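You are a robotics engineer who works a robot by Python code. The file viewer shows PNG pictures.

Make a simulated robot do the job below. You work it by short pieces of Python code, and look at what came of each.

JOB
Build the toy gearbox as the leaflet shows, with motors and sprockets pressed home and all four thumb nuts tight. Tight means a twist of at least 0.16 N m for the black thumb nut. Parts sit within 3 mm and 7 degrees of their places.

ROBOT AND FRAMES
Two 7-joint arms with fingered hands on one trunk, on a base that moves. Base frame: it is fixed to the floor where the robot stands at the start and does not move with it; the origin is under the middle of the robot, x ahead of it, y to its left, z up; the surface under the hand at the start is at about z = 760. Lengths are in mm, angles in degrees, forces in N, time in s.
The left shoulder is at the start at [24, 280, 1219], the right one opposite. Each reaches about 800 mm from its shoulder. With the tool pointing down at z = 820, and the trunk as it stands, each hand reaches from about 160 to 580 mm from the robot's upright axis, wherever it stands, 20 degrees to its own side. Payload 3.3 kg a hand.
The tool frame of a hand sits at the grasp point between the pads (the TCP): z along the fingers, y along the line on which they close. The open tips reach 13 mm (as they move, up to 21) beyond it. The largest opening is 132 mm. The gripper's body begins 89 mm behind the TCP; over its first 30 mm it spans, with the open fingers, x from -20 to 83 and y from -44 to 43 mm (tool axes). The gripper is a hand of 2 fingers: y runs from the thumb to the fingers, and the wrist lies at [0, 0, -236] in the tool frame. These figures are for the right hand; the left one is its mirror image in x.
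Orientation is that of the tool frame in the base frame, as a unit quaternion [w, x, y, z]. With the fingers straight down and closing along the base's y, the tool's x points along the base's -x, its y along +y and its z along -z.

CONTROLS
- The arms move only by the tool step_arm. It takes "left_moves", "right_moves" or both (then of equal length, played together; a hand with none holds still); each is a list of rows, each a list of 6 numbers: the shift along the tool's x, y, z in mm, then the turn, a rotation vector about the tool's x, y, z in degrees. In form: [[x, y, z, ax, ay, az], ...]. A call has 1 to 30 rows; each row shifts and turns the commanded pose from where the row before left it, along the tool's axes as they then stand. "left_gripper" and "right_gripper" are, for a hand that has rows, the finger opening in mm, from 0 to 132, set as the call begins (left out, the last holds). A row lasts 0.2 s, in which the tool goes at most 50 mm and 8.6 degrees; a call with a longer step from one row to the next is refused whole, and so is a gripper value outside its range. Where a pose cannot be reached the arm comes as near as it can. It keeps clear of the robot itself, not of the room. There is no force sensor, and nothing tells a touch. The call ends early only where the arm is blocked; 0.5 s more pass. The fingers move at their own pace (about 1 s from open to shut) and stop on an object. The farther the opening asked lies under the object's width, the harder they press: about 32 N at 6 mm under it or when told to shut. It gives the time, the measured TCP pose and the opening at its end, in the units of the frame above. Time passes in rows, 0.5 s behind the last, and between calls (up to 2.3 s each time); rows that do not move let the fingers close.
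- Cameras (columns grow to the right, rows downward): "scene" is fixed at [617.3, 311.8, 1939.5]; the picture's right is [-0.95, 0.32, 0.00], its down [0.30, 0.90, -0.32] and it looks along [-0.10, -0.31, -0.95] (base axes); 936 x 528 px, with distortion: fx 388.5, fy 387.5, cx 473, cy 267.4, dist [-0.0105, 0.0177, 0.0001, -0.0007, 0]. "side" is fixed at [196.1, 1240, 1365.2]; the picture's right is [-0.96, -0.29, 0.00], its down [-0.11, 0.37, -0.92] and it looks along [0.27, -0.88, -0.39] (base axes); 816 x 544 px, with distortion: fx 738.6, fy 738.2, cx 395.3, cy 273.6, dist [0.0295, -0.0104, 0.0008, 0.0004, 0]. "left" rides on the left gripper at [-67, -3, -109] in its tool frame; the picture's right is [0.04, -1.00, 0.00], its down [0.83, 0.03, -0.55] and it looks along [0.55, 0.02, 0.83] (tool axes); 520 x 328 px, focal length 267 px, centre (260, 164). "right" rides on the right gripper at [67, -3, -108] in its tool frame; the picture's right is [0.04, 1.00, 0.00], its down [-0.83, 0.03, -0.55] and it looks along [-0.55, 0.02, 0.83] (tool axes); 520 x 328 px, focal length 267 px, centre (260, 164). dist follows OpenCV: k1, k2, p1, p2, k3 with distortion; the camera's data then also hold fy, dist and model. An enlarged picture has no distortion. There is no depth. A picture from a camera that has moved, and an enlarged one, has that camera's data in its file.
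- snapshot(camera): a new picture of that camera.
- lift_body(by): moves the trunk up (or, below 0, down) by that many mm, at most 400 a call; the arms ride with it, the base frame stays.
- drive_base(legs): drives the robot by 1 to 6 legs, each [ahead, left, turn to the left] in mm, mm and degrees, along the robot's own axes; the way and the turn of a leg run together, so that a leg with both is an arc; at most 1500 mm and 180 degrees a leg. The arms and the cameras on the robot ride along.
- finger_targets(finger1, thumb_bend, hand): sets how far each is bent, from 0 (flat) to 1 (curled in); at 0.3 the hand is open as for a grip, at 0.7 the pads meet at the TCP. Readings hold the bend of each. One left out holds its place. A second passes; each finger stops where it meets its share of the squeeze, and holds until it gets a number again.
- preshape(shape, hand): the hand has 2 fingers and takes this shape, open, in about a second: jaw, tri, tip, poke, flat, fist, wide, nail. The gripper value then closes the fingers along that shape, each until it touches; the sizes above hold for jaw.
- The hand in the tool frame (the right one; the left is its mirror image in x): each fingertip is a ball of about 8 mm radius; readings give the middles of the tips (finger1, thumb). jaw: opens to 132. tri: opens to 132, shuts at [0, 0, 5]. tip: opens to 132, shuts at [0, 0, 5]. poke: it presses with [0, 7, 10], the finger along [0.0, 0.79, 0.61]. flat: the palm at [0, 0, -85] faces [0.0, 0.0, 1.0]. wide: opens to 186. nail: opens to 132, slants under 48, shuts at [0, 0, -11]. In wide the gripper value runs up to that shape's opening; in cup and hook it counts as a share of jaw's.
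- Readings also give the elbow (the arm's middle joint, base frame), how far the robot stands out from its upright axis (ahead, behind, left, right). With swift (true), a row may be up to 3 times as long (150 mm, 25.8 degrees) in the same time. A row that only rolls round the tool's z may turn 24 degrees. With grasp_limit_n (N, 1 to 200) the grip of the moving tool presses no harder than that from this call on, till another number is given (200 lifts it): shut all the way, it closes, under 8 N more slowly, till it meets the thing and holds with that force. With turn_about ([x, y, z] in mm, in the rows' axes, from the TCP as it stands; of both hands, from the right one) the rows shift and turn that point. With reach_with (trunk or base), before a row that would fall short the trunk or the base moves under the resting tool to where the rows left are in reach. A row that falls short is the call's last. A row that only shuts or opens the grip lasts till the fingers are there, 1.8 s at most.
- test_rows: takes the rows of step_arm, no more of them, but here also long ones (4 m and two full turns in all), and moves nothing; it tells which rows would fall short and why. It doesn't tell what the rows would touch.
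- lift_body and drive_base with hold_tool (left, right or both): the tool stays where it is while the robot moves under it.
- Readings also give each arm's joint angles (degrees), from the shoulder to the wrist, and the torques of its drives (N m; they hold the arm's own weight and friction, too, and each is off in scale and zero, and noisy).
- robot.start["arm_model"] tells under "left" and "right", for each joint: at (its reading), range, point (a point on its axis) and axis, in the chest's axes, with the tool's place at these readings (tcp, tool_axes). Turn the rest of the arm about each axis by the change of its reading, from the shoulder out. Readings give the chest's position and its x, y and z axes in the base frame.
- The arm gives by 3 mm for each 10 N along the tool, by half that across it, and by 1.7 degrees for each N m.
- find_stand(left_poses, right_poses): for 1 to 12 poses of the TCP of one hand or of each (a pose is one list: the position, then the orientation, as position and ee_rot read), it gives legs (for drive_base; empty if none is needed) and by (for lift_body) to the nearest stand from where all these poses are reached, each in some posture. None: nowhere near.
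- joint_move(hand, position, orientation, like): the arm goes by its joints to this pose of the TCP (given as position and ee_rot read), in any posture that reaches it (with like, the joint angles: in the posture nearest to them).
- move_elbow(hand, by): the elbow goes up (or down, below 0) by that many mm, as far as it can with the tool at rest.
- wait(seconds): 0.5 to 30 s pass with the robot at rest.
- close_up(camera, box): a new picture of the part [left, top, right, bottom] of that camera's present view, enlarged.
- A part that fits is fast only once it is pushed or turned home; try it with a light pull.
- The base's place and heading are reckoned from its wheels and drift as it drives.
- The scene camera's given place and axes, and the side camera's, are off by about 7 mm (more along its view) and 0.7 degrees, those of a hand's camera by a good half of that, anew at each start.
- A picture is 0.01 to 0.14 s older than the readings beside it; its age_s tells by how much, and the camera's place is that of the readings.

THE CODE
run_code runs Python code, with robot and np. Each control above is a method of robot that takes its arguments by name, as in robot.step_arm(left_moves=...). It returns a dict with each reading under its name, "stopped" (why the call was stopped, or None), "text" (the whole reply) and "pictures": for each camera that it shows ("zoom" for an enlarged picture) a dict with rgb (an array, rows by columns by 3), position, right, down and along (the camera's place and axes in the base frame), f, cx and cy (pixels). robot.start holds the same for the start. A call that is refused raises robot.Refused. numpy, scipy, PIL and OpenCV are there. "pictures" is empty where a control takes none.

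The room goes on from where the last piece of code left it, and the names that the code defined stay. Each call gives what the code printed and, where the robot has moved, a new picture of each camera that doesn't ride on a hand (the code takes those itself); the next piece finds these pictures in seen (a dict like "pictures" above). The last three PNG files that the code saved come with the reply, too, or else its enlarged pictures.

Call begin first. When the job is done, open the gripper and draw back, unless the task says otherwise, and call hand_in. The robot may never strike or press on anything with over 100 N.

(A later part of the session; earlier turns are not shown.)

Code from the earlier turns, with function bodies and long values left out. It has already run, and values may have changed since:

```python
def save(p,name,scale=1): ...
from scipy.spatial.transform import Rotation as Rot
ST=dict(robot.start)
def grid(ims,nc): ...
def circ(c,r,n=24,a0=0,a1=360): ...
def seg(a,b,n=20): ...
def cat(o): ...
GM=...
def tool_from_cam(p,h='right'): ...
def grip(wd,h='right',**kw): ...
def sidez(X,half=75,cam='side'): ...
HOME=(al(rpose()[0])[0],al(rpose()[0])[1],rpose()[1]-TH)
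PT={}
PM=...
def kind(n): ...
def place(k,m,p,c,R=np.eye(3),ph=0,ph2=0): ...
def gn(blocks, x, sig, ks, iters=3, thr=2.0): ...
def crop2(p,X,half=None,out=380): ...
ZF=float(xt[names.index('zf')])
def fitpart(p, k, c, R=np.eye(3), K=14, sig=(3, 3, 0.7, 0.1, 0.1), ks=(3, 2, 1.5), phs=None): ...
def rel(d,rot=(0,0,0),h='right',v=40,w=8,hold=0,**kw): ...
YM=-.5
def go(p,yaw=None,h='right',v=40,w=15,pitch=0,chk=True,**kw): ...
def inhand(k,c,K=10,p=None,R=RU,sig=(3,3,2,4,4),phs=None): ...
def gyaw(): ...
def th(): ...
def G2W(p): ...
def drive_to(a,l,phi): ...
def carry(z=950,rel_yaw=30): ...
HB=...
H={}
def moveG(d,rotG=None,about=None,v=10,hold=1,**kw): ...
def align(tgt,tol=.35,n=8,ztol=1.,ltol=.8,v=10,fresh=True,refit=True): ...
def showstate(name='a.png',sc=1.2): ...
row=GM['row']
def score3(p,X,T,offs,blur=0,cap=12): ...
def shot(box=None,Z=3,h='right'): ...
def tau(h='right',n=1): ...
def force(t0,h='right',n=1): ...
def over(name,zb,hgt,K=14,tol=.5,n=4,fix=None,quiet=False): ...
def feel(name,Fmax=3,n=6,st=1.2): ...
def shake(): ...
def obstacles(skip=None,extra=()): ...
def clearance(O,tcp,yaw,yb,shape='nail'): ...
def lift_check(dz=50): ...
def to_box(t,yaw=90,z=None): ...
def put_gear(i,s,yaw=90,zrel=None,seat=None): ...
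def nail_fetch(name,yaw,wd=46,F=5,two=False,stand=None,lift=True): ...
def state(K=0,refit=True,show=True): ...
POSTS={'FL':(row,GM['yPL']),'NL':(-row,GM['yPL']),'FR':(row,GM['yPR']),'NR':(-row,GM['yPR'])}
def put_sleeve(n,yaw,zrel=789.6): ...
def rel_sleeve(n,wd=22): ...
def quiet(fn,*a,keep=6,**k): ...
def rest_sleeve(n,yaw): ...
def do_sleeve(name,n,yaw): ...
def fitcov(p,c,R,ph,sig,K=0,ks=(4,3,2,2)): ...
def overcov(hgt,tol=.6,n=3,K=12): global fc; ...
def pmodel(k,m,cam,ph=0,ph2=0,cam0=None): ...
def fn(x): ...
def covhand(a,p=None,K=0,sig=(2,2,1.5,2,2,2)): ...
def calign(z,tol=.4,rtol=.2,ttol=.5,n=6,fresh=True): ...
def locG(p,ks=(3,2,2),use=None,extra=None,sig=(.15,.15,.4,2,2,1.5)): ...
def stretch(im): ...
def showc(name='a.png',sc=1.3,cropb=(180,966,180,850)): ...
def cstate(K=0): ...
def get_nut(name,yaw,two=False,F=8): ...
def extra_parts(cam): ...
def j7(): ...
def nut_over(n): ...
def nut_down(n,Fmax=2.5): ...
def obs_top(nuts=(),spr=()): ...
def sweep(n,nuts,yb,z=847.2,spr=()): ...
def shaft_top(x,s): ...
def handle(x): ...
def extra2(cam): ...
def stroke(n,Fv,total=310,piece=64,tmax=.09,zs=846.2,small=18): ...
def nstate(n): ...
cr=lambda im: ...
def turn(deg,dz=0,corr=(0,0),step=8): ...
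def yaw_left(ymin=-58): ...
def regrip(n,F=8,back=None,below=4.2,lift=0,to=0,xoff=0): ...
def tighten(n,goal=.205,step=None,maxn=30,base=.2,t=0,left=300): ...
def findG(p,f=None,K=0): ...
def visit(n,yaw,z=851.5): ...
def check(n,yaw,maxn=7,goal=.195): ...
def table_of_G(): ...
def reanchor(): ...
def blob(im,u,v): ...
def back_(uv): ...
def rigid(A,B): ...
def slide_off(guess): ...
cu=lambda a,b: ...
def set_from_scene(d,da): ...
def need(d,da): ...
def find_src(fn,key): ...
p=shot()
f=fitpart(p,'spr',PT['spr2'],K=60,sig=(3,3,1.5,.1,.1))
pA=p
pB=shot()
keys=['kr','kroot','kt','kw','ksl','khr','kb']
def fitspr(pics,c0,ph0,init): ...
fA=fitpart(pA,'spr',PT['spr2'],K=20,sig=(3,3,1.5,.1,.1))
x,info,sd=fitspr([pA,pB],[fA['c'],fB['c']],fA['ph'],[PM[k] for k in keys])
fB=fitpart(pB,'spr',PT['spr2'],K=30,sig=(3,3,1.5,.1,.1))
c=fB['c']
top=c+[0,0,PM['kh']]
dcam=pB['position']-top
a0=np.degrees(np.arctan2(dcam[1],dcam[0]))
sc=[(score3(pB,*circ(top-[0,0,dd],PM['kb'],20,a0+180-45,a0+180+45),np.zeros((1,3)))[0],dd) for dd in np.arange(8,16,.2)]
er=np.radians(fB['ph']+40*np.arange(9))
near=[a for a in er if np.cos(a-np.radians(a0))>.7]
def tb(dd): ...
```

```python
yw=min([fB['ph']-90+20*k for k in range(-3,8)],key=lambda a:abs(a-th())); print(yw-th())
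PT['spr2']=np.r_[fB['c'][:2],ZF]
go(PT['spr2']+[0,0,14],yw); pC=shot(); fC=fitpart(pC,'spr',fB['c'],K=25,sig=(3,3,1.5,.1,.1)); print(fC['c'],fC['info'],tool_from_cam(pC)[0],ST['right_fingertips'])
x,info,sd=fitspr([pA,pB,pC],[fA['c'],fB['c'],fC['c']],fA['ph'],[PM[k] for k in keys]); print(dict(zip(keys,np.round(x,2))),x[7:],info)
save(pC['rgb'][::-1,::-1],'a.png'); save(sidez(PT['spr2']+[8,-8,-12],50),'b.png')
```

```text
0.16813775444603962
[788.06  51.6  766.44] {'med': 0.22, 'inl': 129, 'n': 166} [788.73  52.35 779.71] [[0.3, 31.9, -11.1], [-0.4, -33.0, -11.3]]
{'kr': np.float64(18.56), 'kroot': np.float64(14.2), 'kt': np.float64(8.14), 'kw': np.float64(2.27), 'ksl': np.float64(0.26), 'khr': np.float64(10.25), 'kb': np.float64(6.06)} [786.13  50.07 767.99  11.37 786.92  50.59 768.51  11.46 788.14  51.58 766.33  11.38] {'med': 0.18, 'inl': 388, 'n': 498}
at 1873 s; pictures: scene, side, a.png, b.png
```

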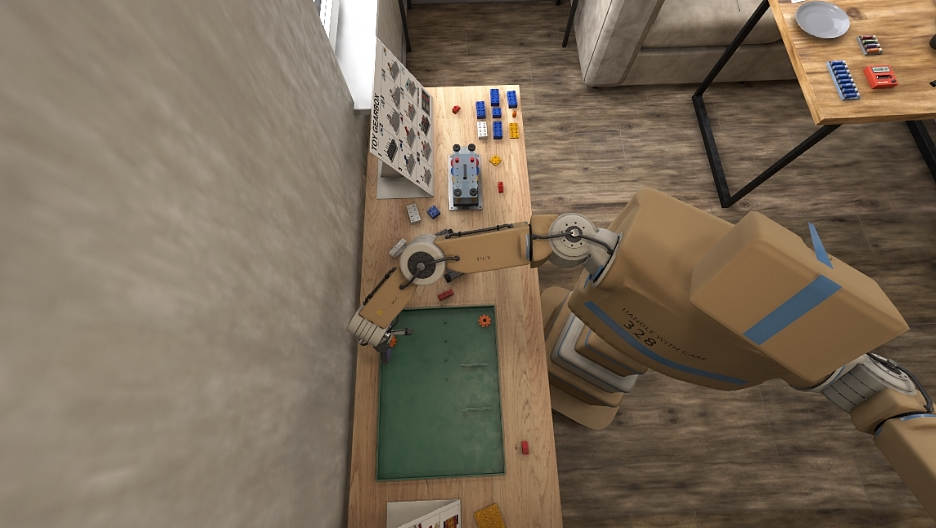

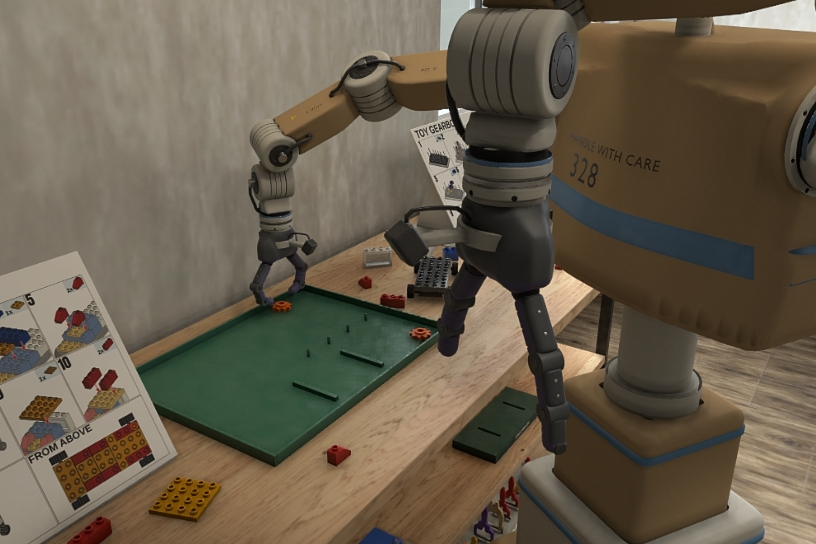

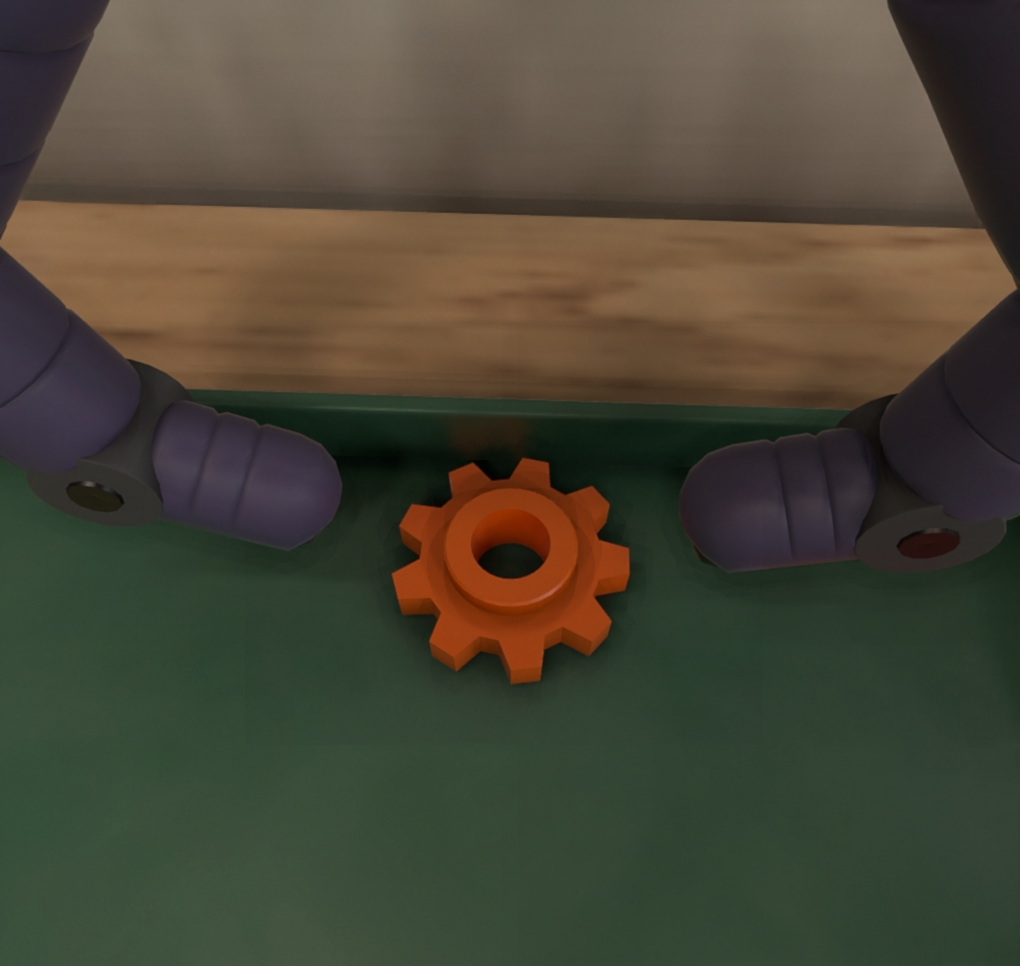

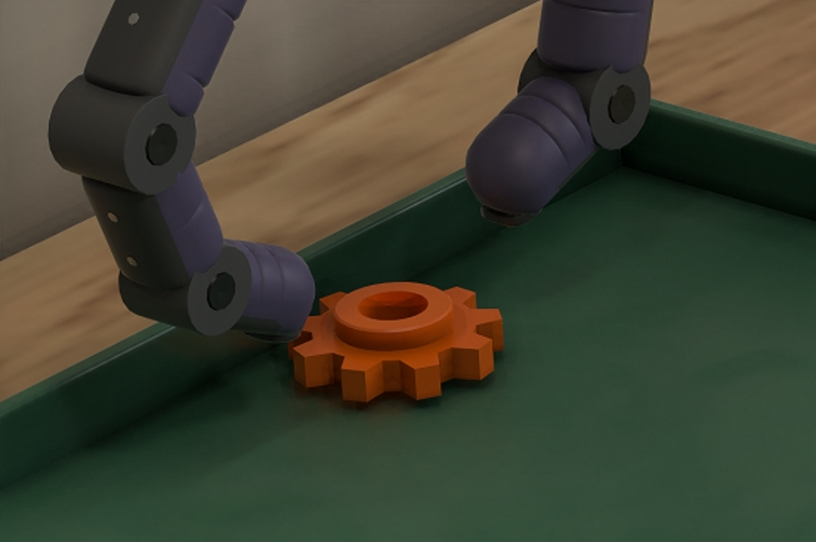

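```python
PM.update(zip(keys,x[:7])); HB['spr']=[(19.,2.5),(19.,8.3),(10.5,11.5)]
def nail_take(name,F=5):
    k=kind(name)
    f,d=over(name,0,25,tol=1.2,n=2)
    rel(d*.7+[0,0,12],v=6,hold=1); f,d=over(name,0,13,tol=.6,n=3)
    c=feel(name,4.5,n=8); t0=tau(); grip(0,grasp_limit_n=F); print(ST['right_grip_width'],ST['right_fingertips'])
    hs=[inhand(k,[c[0],YM,c[2]],K=14,sig=(3,3,1,2,2))]
    for dz in(5,4):
        rel([0,0,-dz],v=2,hold=3); hs.append(inhand(k,hs[-1]['c'],K=25,sig=(3,3,2,4,4)))
    H['f']=hs[-1]; save(grid([crop2(h['p'],h['X'],half=220,out=480) for h in hs],3),'a.png')
    return abs(hs[2]['c'][2]-hs[1]['c'][2])<1 and hs[2]['c'][2]<1.5
PT['spr2']=np.r_[fC['c'][:2],ZF]
ok=nail_take('spr2'); print(ok); save(sidez(PT['spr2']+[8,-8,-12],50),'b.png')
```

```text
over spr2 25 [ 0.34 -0.39 -0.92] 125 766.3
 over spr2 13 [1.2  0.64 0.5 ] 129 767.4
 over spr2 13 [ 0.88  0.97 -0.52] 129 766.8
 over spr2 13 [ 0.41 -0.09  0.01] 129 765.6
  ball over floor [ 1.24  0.33 11.91] [ 0.69  0.27 -0.68] [[0.3, 31.9, -11.1], [-0.4, -33.0, -11.3]]
  ball over floor [-1.14 -0.32 10.64] [ 0.37  0.31 -1.09] [[0.3, 31.9, -11.1], [-0.4, -33.0, -11.3]]
  ball over floor [0.47 0.25 9.52] [ 0.24  0.14 -0.47] [[0.3, 31.9, -11.1], [-0.4, -33.0, -11.3]]
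  ball over floor [0.11 0.66 8.35] [-0.33 -0.03  0.47] [[0.3, 31.9, -11.1], [-0.4, -33.0, -11.3]]
  ball over floor [-0.11 -0.07  7.3 ] [ 0.27  0.4  -1.17] [[0.3, 31.9, -11.1], [-0.4, -33.0, -11.3]]
  ball over floor [-0.67 -0.26  6.48] [ 0.72 -0.15 -2.98] [[0.3, 31.9, -11.1], [-0.4, -33.0, -11.3]]
  ball over floor [-0.2   0.12  5.14] [0.26 0.58 1.  ] [[-0.4, 31.7, -11.6], [0.5, -32.5, -12.3]]
  ball over floor [0.26 0.06 5.23] [-0.86 -0.27  3.68] [[-0.4, 31.7, -11.6], [-0.2, -32.7, -10.5]]
35.8 [[-0.1, 25.1, -11.4], [0.4, -24.5, -10.3]]
 inhand spr [ 0.56 -0.83 -5.83] lean [-0.02  0.13] {'med': 0.19, 'inl': 115, 'n': 166} w 35.8 ph 29.6
 inhand spr [ 0.64 -1.49 -5.61] lean [-0.39 -0.3 ] {'med': 0.28, 'inl': 103, 'n': 166} w 30.1 ph 28.7
 inhand spr [ 0.76 -1.49 -5.77] lean [-0.54 -0.35] {'med': 0.29, 'inl': 105, 'n': 166} w 30.1 ph 28.7
True
at 1883 s; pictures: scene, side, a.png, b.png
```

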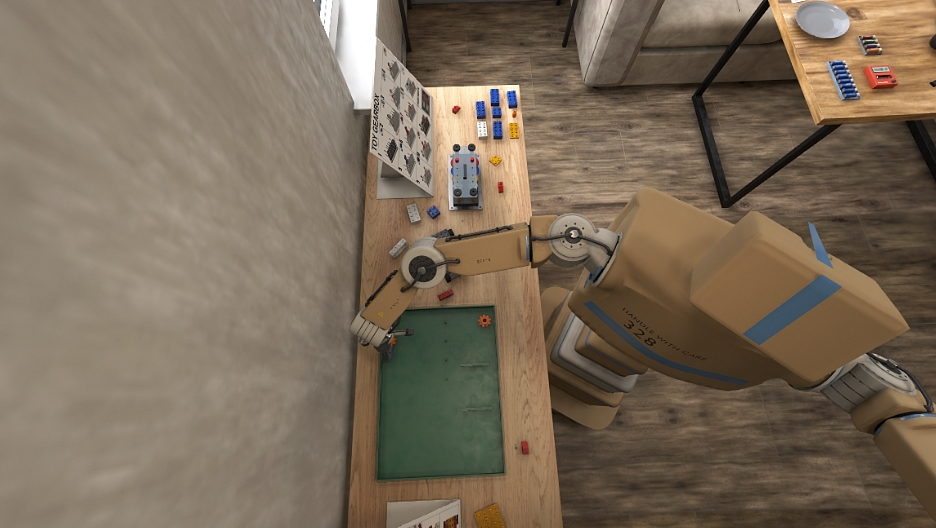

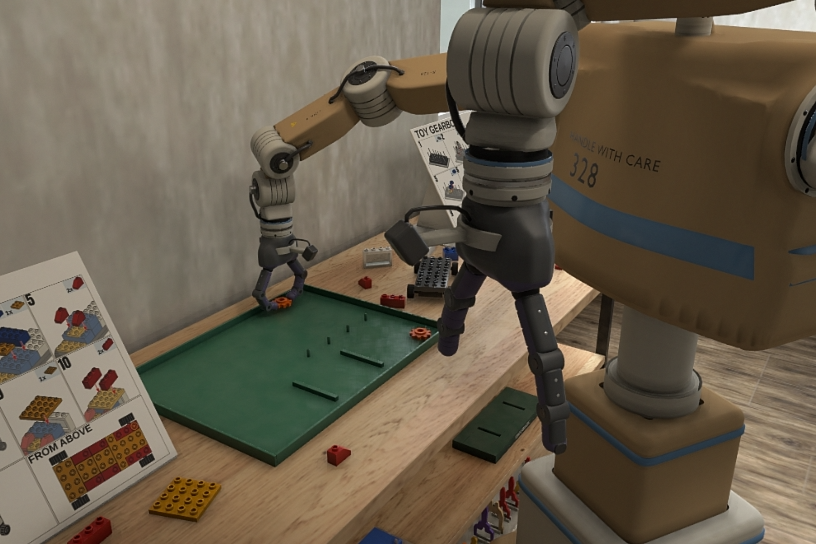

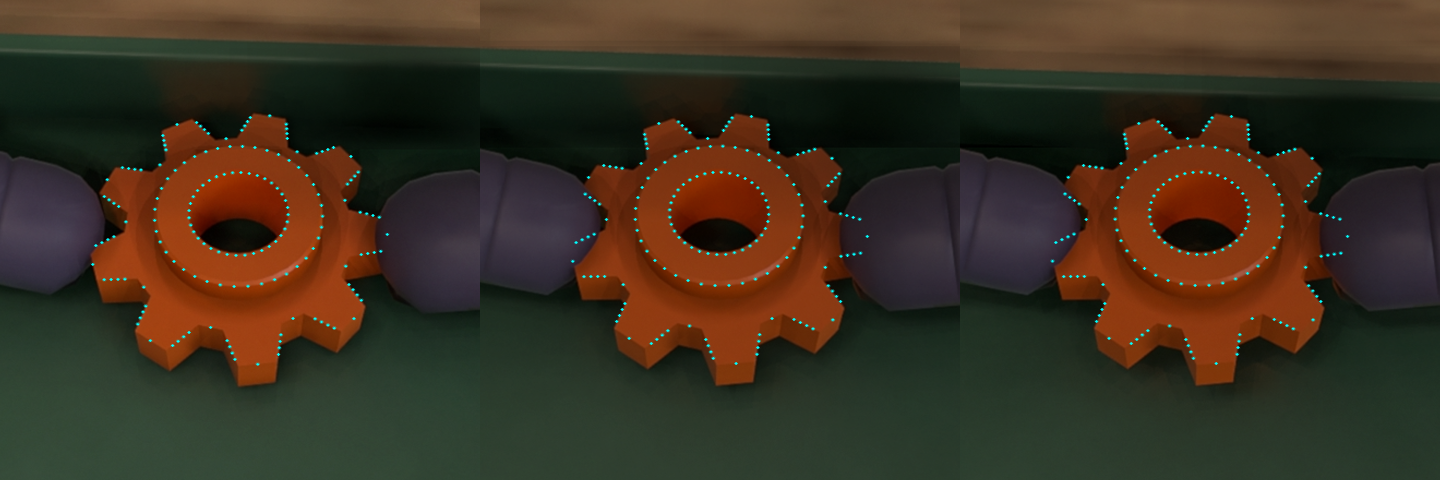

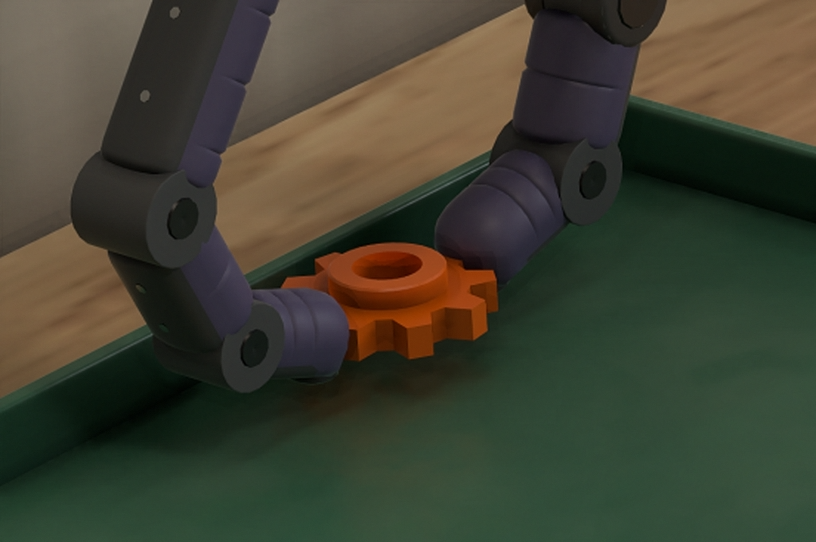

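```python
ok=shake(); assert ok
lift_check(50)
def to_box(t,yaw=90,z=None):
    carry(); drive_to(*HOME); go(G2W([t[0]*.5,-60,z or 888+H['f']['c'][2]]),gyaw()+yaw); n0=H['f']['info']['inl']; state(K=70)
    for i in range(2):
        if H['g']['info']['inl']<170: state(K=40)
    state()
    assert H['f']['info']['inl']>.5*n0,'lost'
TG={1:np.array([row,GM['y4']]),-1:np.array([-row,GM['y4']])}
to_box(TG[1],90); showstate()
```

```text
inhand spr [ 0.64 -1.55 -5.78] lean [-0.36 -2.32] {'med': 0.21, 'inl': 109, 'n': 166} w 30.1 ph 28.5
stable True [[0.7, 21.0, -10.6], [0.4, -24.5, -10.3]]
 inhand spr [ 0.89 -1.65 -6.03] lean [-1.38 -1.89] {'med': 0.6, 'inl': 81, 'n': 166} w 30.1 ph 28.7
stand [  13.54 -110.66] 17.4
 G search [-2.06  3.99  0.  ] 0 346
Traceback (most recent call last):
  File "code29", line 45, in findG
    g=locG(p,ks=(5,3,2,2),use=GUSE,extra=EXTRA[0])
  File "code85", line 7, in locG
    x,info,sd=gn([(list(range(6)),lambda x:(dcam(q,x),X,T))],np.r_[0,0,0,-d],np.array(sig),(3,2.5,2),thr=THR[0])
              ~~^^^^^^^^^^^^^^^^^^^^^^^^^^^^^^^^^^^^^^^^^^^^^^^^^^^^^^^^^^^^^^^^^^^^^^^^^^^^^^^^^^^^^^^^^^^^^^^^
  File "code24", line 7, in gn
    for idx,fn in blocks: p,X,T=fn(x[idx]); E.append(edges(p,X,T,k,thr))
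                                ~~^^^^^^^^
  File "code85", line 7, in <lambda>
    x,info,sd=gn([(list(range(6)),lambda x:(dcam(q,x),X,T))],np.r_[0,0,0,-d],np.array(sig),(3,2.5,2),thr=THR[0])
                                            ~~~~^^^^^
TypeError: 'numpy.ndarray' object is not callable
at 1900 s; pictures: scene, side, 10056_zoom.png, 10057_zoom.png, 10058_zoom.png
```

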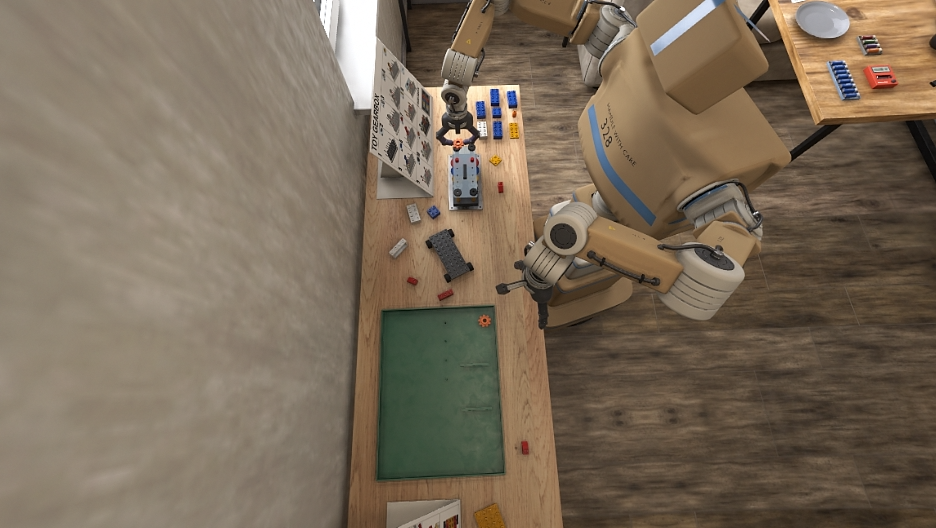

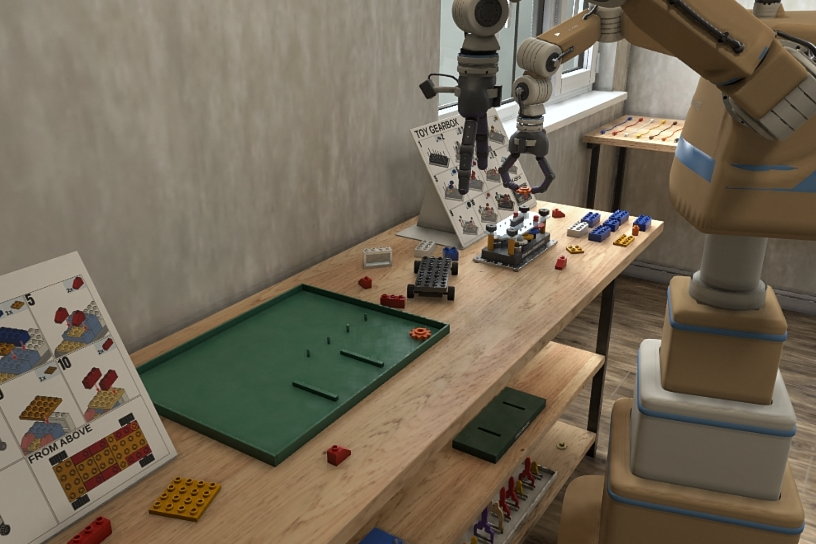

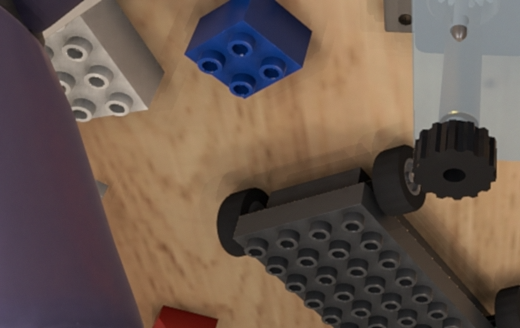

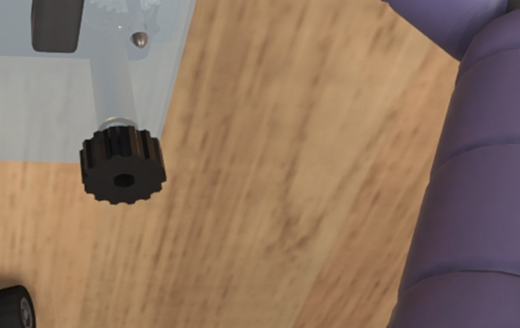

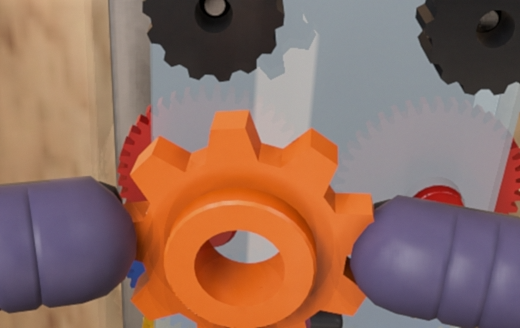

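```python
import linecache,ast
cells={k:''.join(v[2]) for k,v in linecache.cache.items() if k.startswith('code') and len(v)>2}
defs={}
for k in sorted(cells,key=lambda s:int(s[4:])):
    try: tr=ast.parse(cells[k])
    except Exception: continue
    for nd in tr.body:
        if isinstance(nd,ast.FunctionDef): defs[nd.name]=(k,ast.get_source_segment(cells[k],nd))
bad=[n_ for n_ in defs if not callable(globals().get(n_))]; print(len(cells),[(b,defs[b][0]) for b in bad])
print(defs.get('dcam'))
```

```text
156 [('dcam', 'code18')]
('code18', "def dcam(p,x):\n    R=Rot.from_rotvec(x[:3],degrees=True).as_matrix(); piv=np.array([0,0,810.])\n    return setcam(p,R@camR(p).T,R@(p['position']-piv)+piv+x[3:6])")
at 1900 s; pictures: none, as the robot has not moved
```

```python
exec(defs['dcam'][1])
H['f']=inhand('spr',H['f']['c'],K=25,sig=(3,3,1,4,4))
state(K=30); state(); showstate()
```

```text
inhand spr [ 0.37 -1.86 -5.17] lean [-0.65 -4.28] {'med': 0.47, 'inl': 80, 'n': 166} w 29.4 ph 27.8
 G search [-0.06  0.69  0.  ] -0.3 394
 18.2 -66.6 887.4 lean 5.6 0.6 hand 0.4 -1.7 -5.2 fit 90/224
 18.2 -66.6 887.3 lean 5.7 0.6 hand 0.5 -1.6 -5.2 fit 91/225
at 1900 s; pictures: a.png
```

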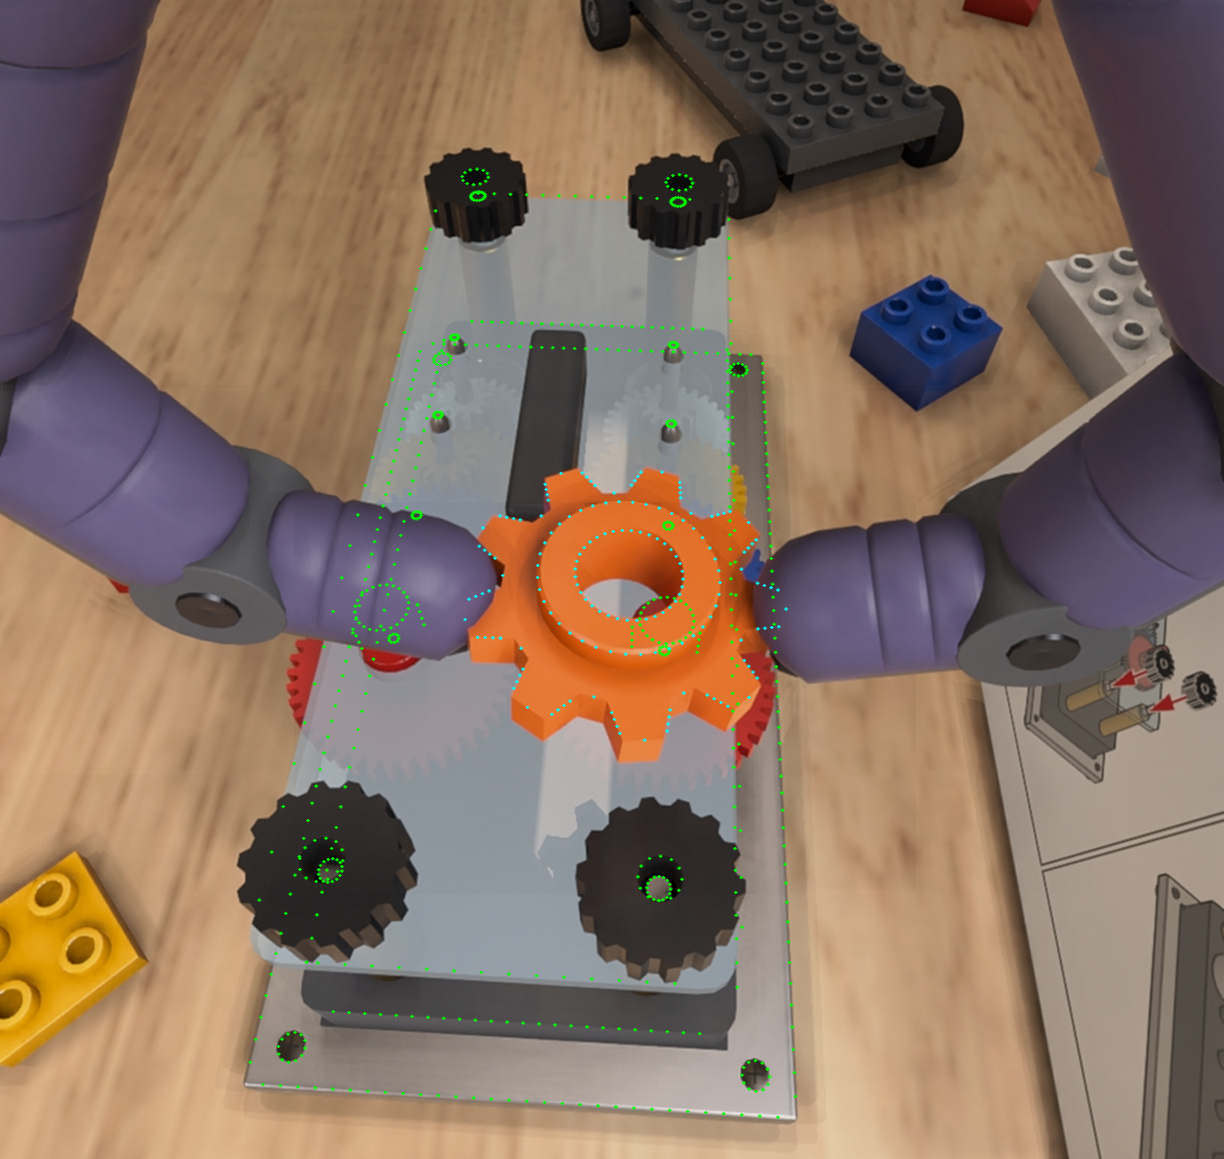

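```python
go(G2W([*TG[1],862]),gyaw()+115); state(); state()
align([*TG[1],853],tol=1.5,ztol=2,fresh=False,ltol=1.2,n=3,v=5)
align([*TG[1],846],tol=.4,ztol=.9,fresh=False,ltol=1.2,v=4)
showstate(); save(sidez(G2W([*TG[1],842])+[8,-8,-10],60),'b.png'); print(ST['right_fingertips'],H['g']['tp'],np.degrees(H['g']['tR'][:2,2]))
```

```text
28.1 -36.5 866.9 lean 3.0 3.2 hand 0.5 -1.6 -5.1 fit 90/205
 28.0 -36.4 866.8 lean 3.0 3.0 hand 0.4 -1.6 -5.0 fit 86/210
 25.5 -39.5 852.3 lean 0.3 -0.1 hand 0.5 -1.6 -4.9 fit 71/218
 25.1 -39.8 844.8 lean -1.3 0.4 hand 0.6 -1.9 -5.0 fit 61/201
 25.2 -39.9 846.5 lean 0.7 -0.0 hand 0.6 -1.8 -5.0 fit 62/210
 25.4 -38.7 846.1 lean 1.0 0.9 hand 0.7 -1.7 -5.0 fit 60/192
 25.0 -38.6 845.8 lean -2.0 1.1 hand 0.8 -2.0 -5.0 fit 61/195
 25.7 -39.2 846.1 lean 0.7 -0.8 hand 0.8 -1.9 -5.0 fit 69/211
 25.1 -39.5 845.5 lean 0.4 0.5 hand 1.2 -1.8 -5.0 fit 61/214
[[0.2, 21.3, -10.2], [0.4, -24.5, -10.3]] [ 23.02 -38.76 840.42] [1.23 5.33]
at 1906 s; pictures: scene, side, a.png, b.png
```

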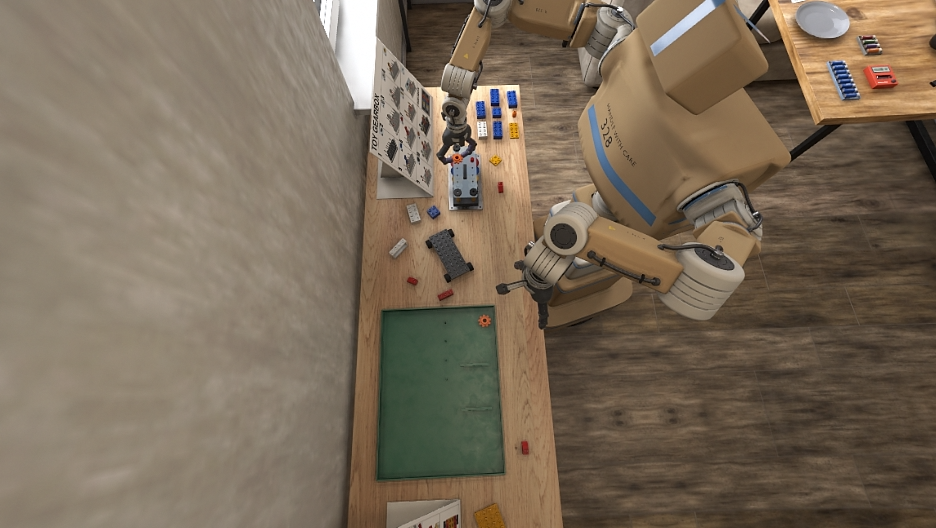

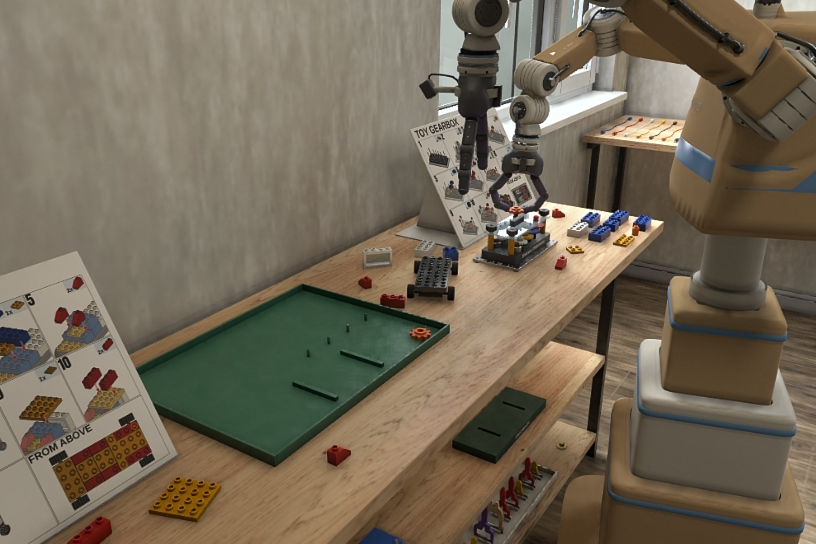

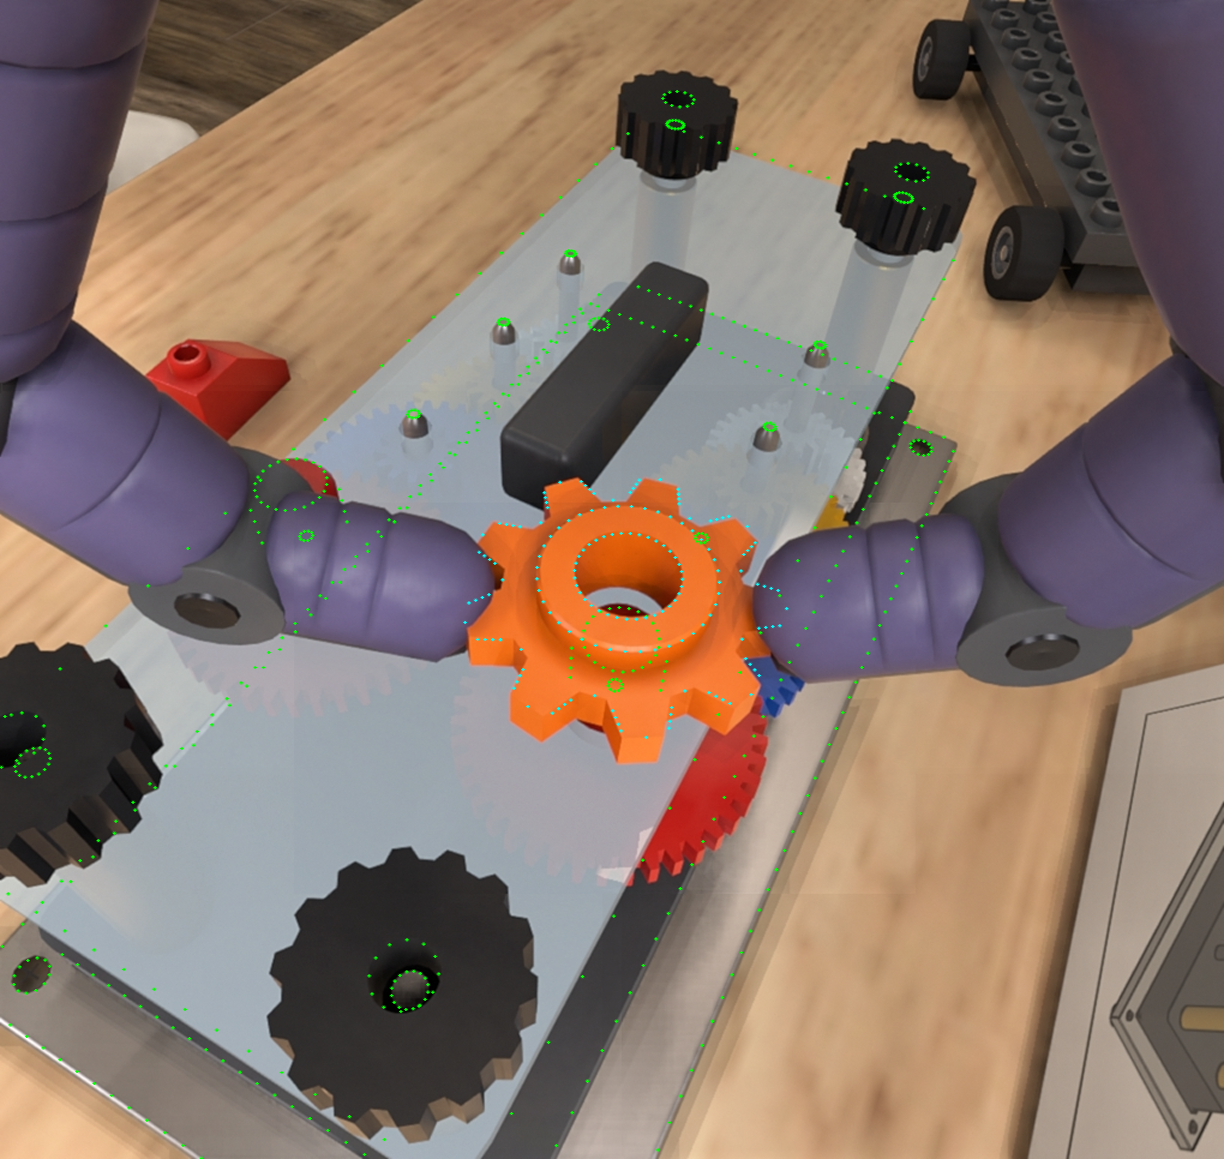

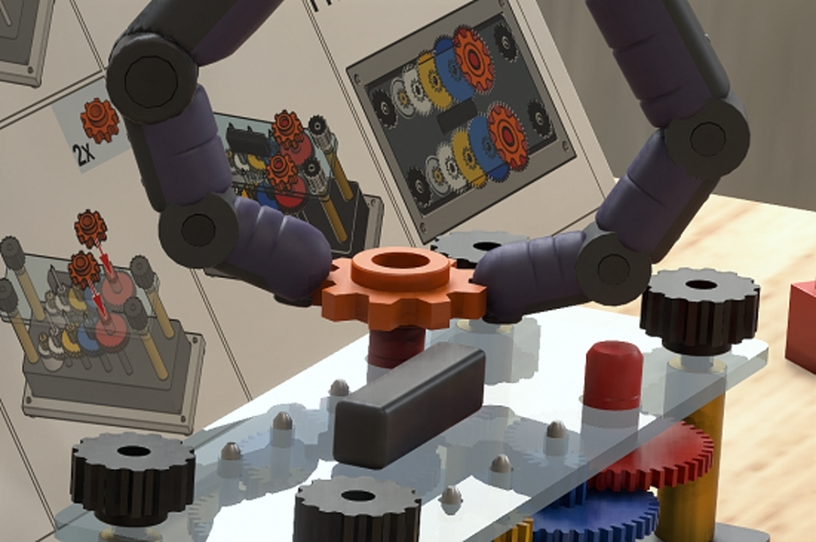

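```python
def spr_down(s,steps=(1.5,1.5,1.3,1.3,1.3,1.3),Fmax=3.,zmin=837.5):
    tg=TG[s]; t0=tau(n=3); H['t0']=t0
    for dz in steps:
        e=tg-H['c'][:2]; moveG([e[0]*.5,e[1]*.5,-dz],v=1.5); H['zs']=.6; state(); Fv=force(t0,n=2); print('   F',Fv,'tcp',H['g']['tp'],ST['right_grip_width'])
        if Fv[2]>Fmax or H['c'][2]<zmin: break
    H['zs']=.15
spr_down(1); showstate(); save(sidez(G2W([*TG[1],842])+[8,-8,-10],60),'b.png')
```

```text
24.7 -40.4 844.7 lean 0.2 0.8 hand 1.1 -1.8 -5.0 fit 60/205
   F [-0.19 -0.31  1.11] tcp [ 22.69 -39.7  839.68] 29.1
 25.2 -40.0 842.5 lean -1.6 0.6 hand 1.3 -1.7 -5.2 fit 61/214
   F [-0.02 -0.16 -0.4 ] tcp [ 23.21 -38.96 837.32] 29.1
 26.0 -39.6 841.6 lean -0.9 1.9 hand 2.4 -2.5 -5.1 fit 48/198
   F [-0.12  0.06  0.04] tcp [ 22.9  -38.   836.56] 28.2
 26.8 -41.0 841.2 lean -1.0 4.7 hand 3.8 -2.5 -5.6 fit 37/198
   F [ 1.46 -0.28  1.13] tcp [ 23.04 -38.12 835.81] 28.2
 26.8 -40.8 840.8 lean -0.7 6.7 hand 4.0 -2.9 -5.7 fit 49/190
   F [ 3.18 -2.74  4.95] tcp [ 22.57 -37.83 835.29] 28.4
at 1913 s; pictures: scene, side, a.png, b.png
```

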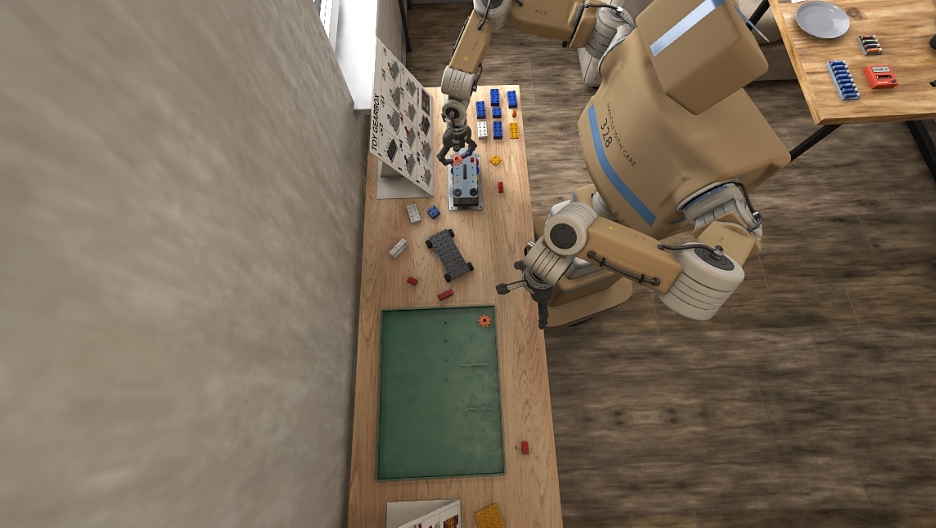

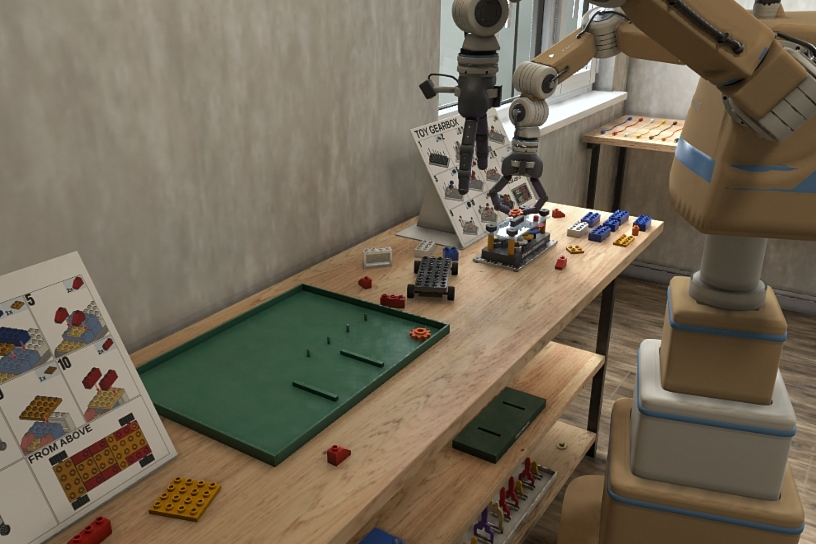

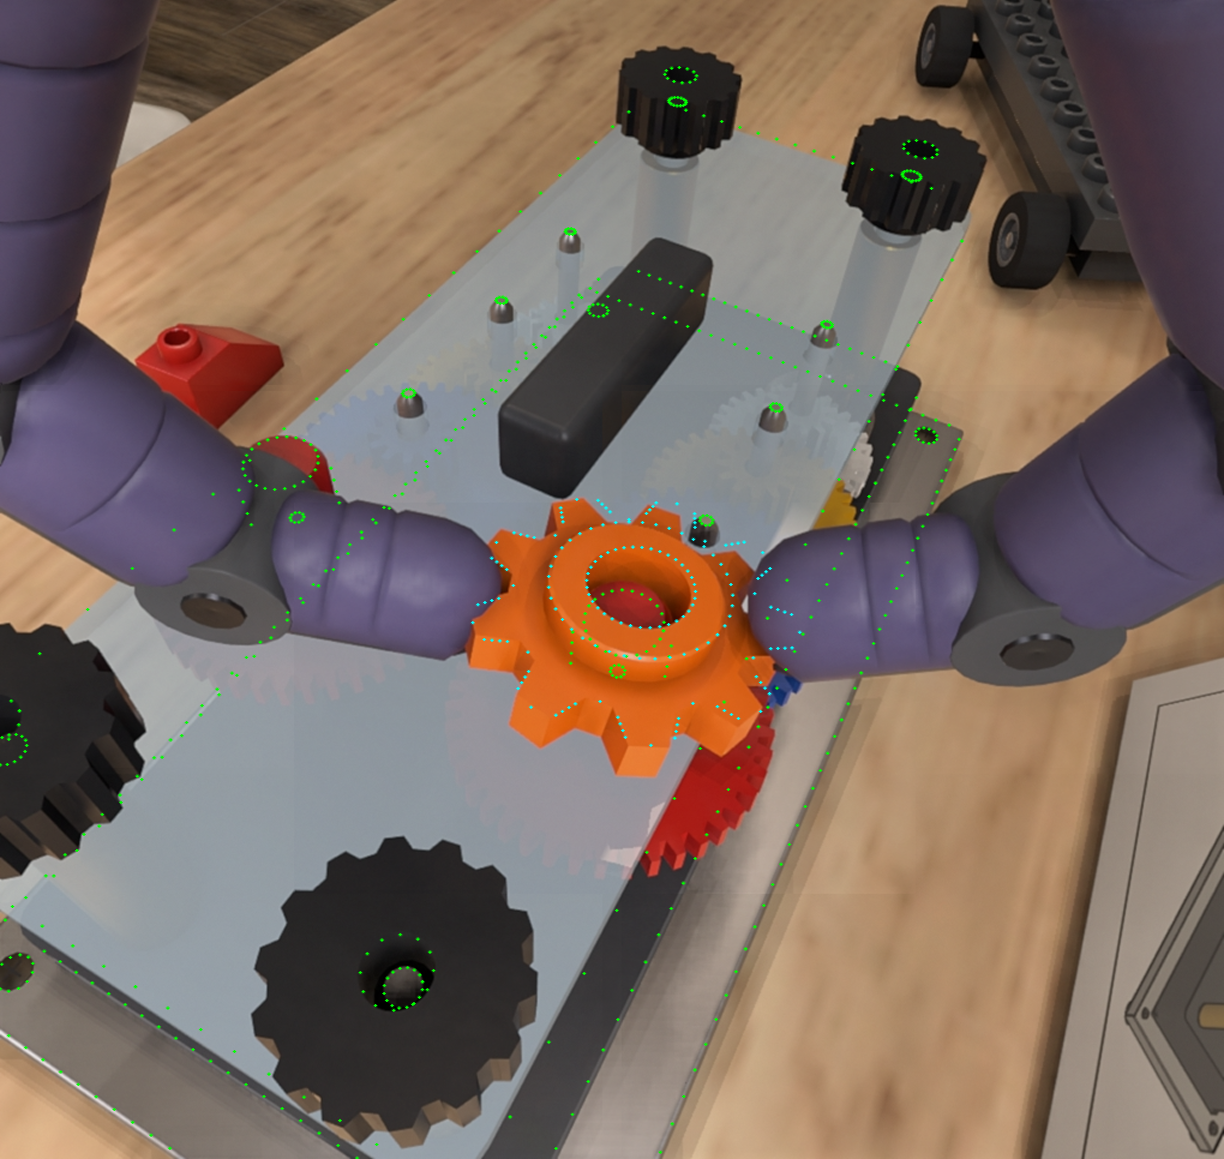

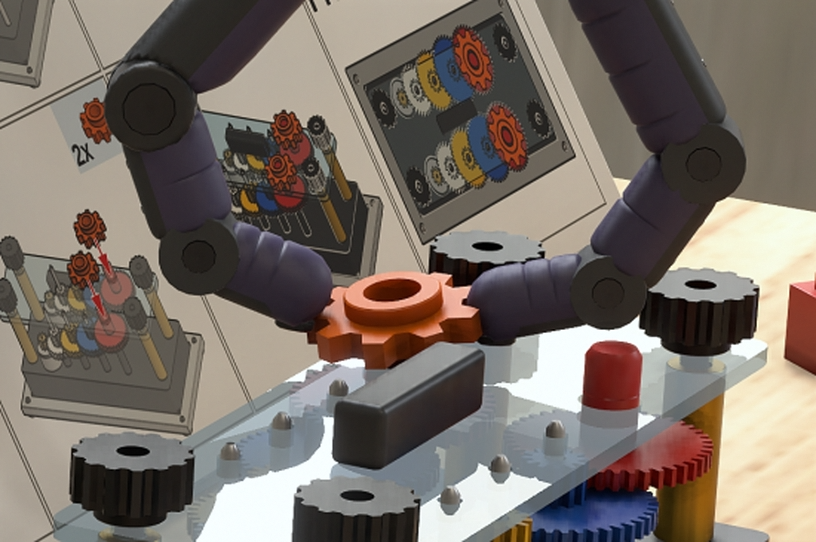

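```python
def widefit(g,c0,ph0=None,tilts=(-16,-8,0,8,16),K=25):
    best=[]
    for tx in tilts:
        for ty in tilts:
            R=Rot.from_rotvec([tx,ty,0],degrees=True).as_matrix()
            try: f=fitpart(g,'spr',np.array(c0)+[0,0,9]-R[:,2]*9,R,K,(2,2,2,5,5),ks=(4,3,2,1.5))
            except Exception as e: continue
            best.append((f['info']['inl']-20*f['info']['med'],f))
    best.sort(key=lambda a:-a[0]); f=best[0][1]
    for i in range(2): f=fitpart(g,'spr',f['c'],f['R'],6,(2,2,2,5,5),phs=(f['ph'],0))
    f['lean']=np.degrees(f['R'][:2,2]); print(' wide',f['c'],'lean',f['lean'],'ph',round(f['ph'],1),f['info']); return f
g=H['g']; f=widefit(g,[*TG[1],841]); save(crop2(g,f['X'],out=800),'a.png')
save(sidez(G2W([*TG[1],842])+[8,-8,-10],32),'b.png')
r=robot.close_up(camera='scene',box=[440,140,480,180]); save(r['pictures']['zoom']['rgb'],'c.png')
```

```text
wide [ 25.17 -42.42 841.06] lean [15.71  0.07] ph 20.0 {'med': 0.21, 'inl': 1, 'n': 166}
at 1913 s; pictures: a.png, b.png, c.png
```

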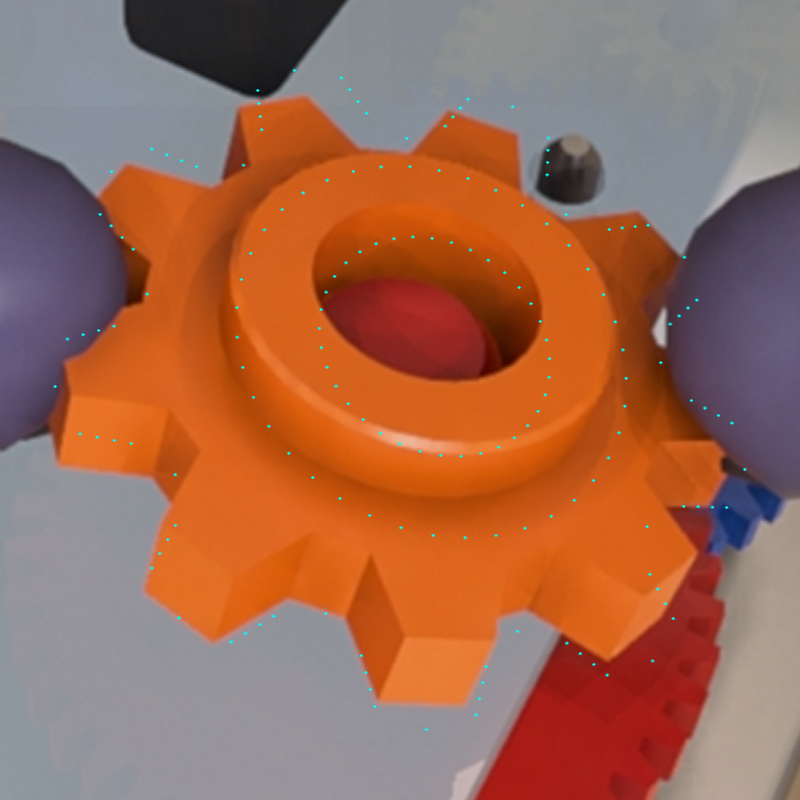

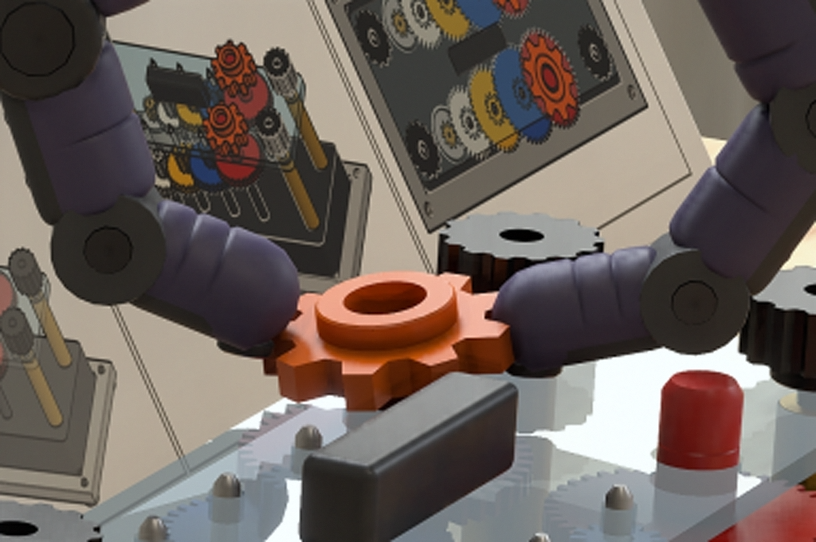

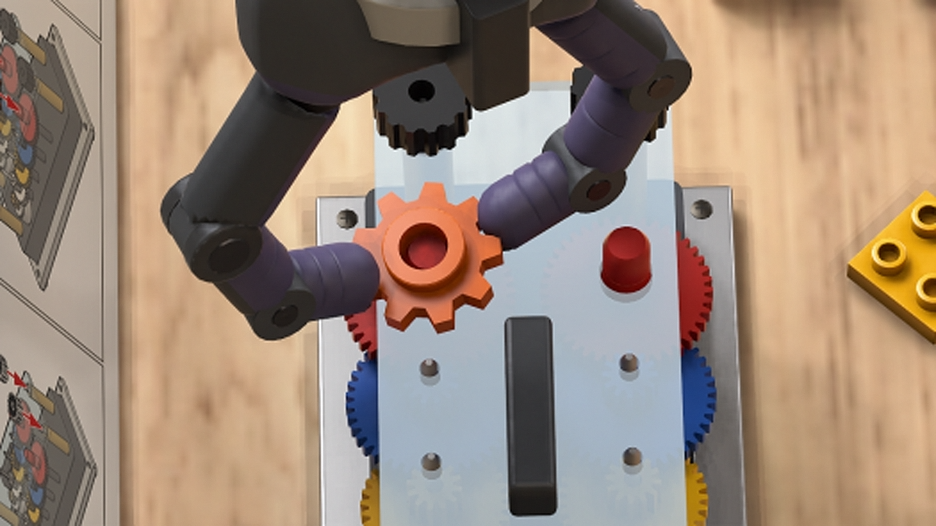

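```python
def unmask(g,p):
    q=dict(g); q['mask']=p['mask']; return q
q=unmask(H['g'],H['p']); f=widefit(q,[*TG[1],841]); save(crop2(q,f['X'],out=800),'a.png')
print(ST['right_fingertips'],[H['g']['tp']+H['g']['tR']@np.array(t) for t in ST['right_fingertips']])
```

```text
wide [ 24.59 -40.19 838.93] lean [6.81 8.33] ph 22.3 {'med': 0.49, 'inl': 71, 'n': 166}
[[-0.3, 19.8, -11.9], [0.6, -24.1, -11.2]] [array([  4.17, -46.88, 845.93]), array([ 44.42, -29.42, 847.88])]
at 1913 s; pictures: a.png
```

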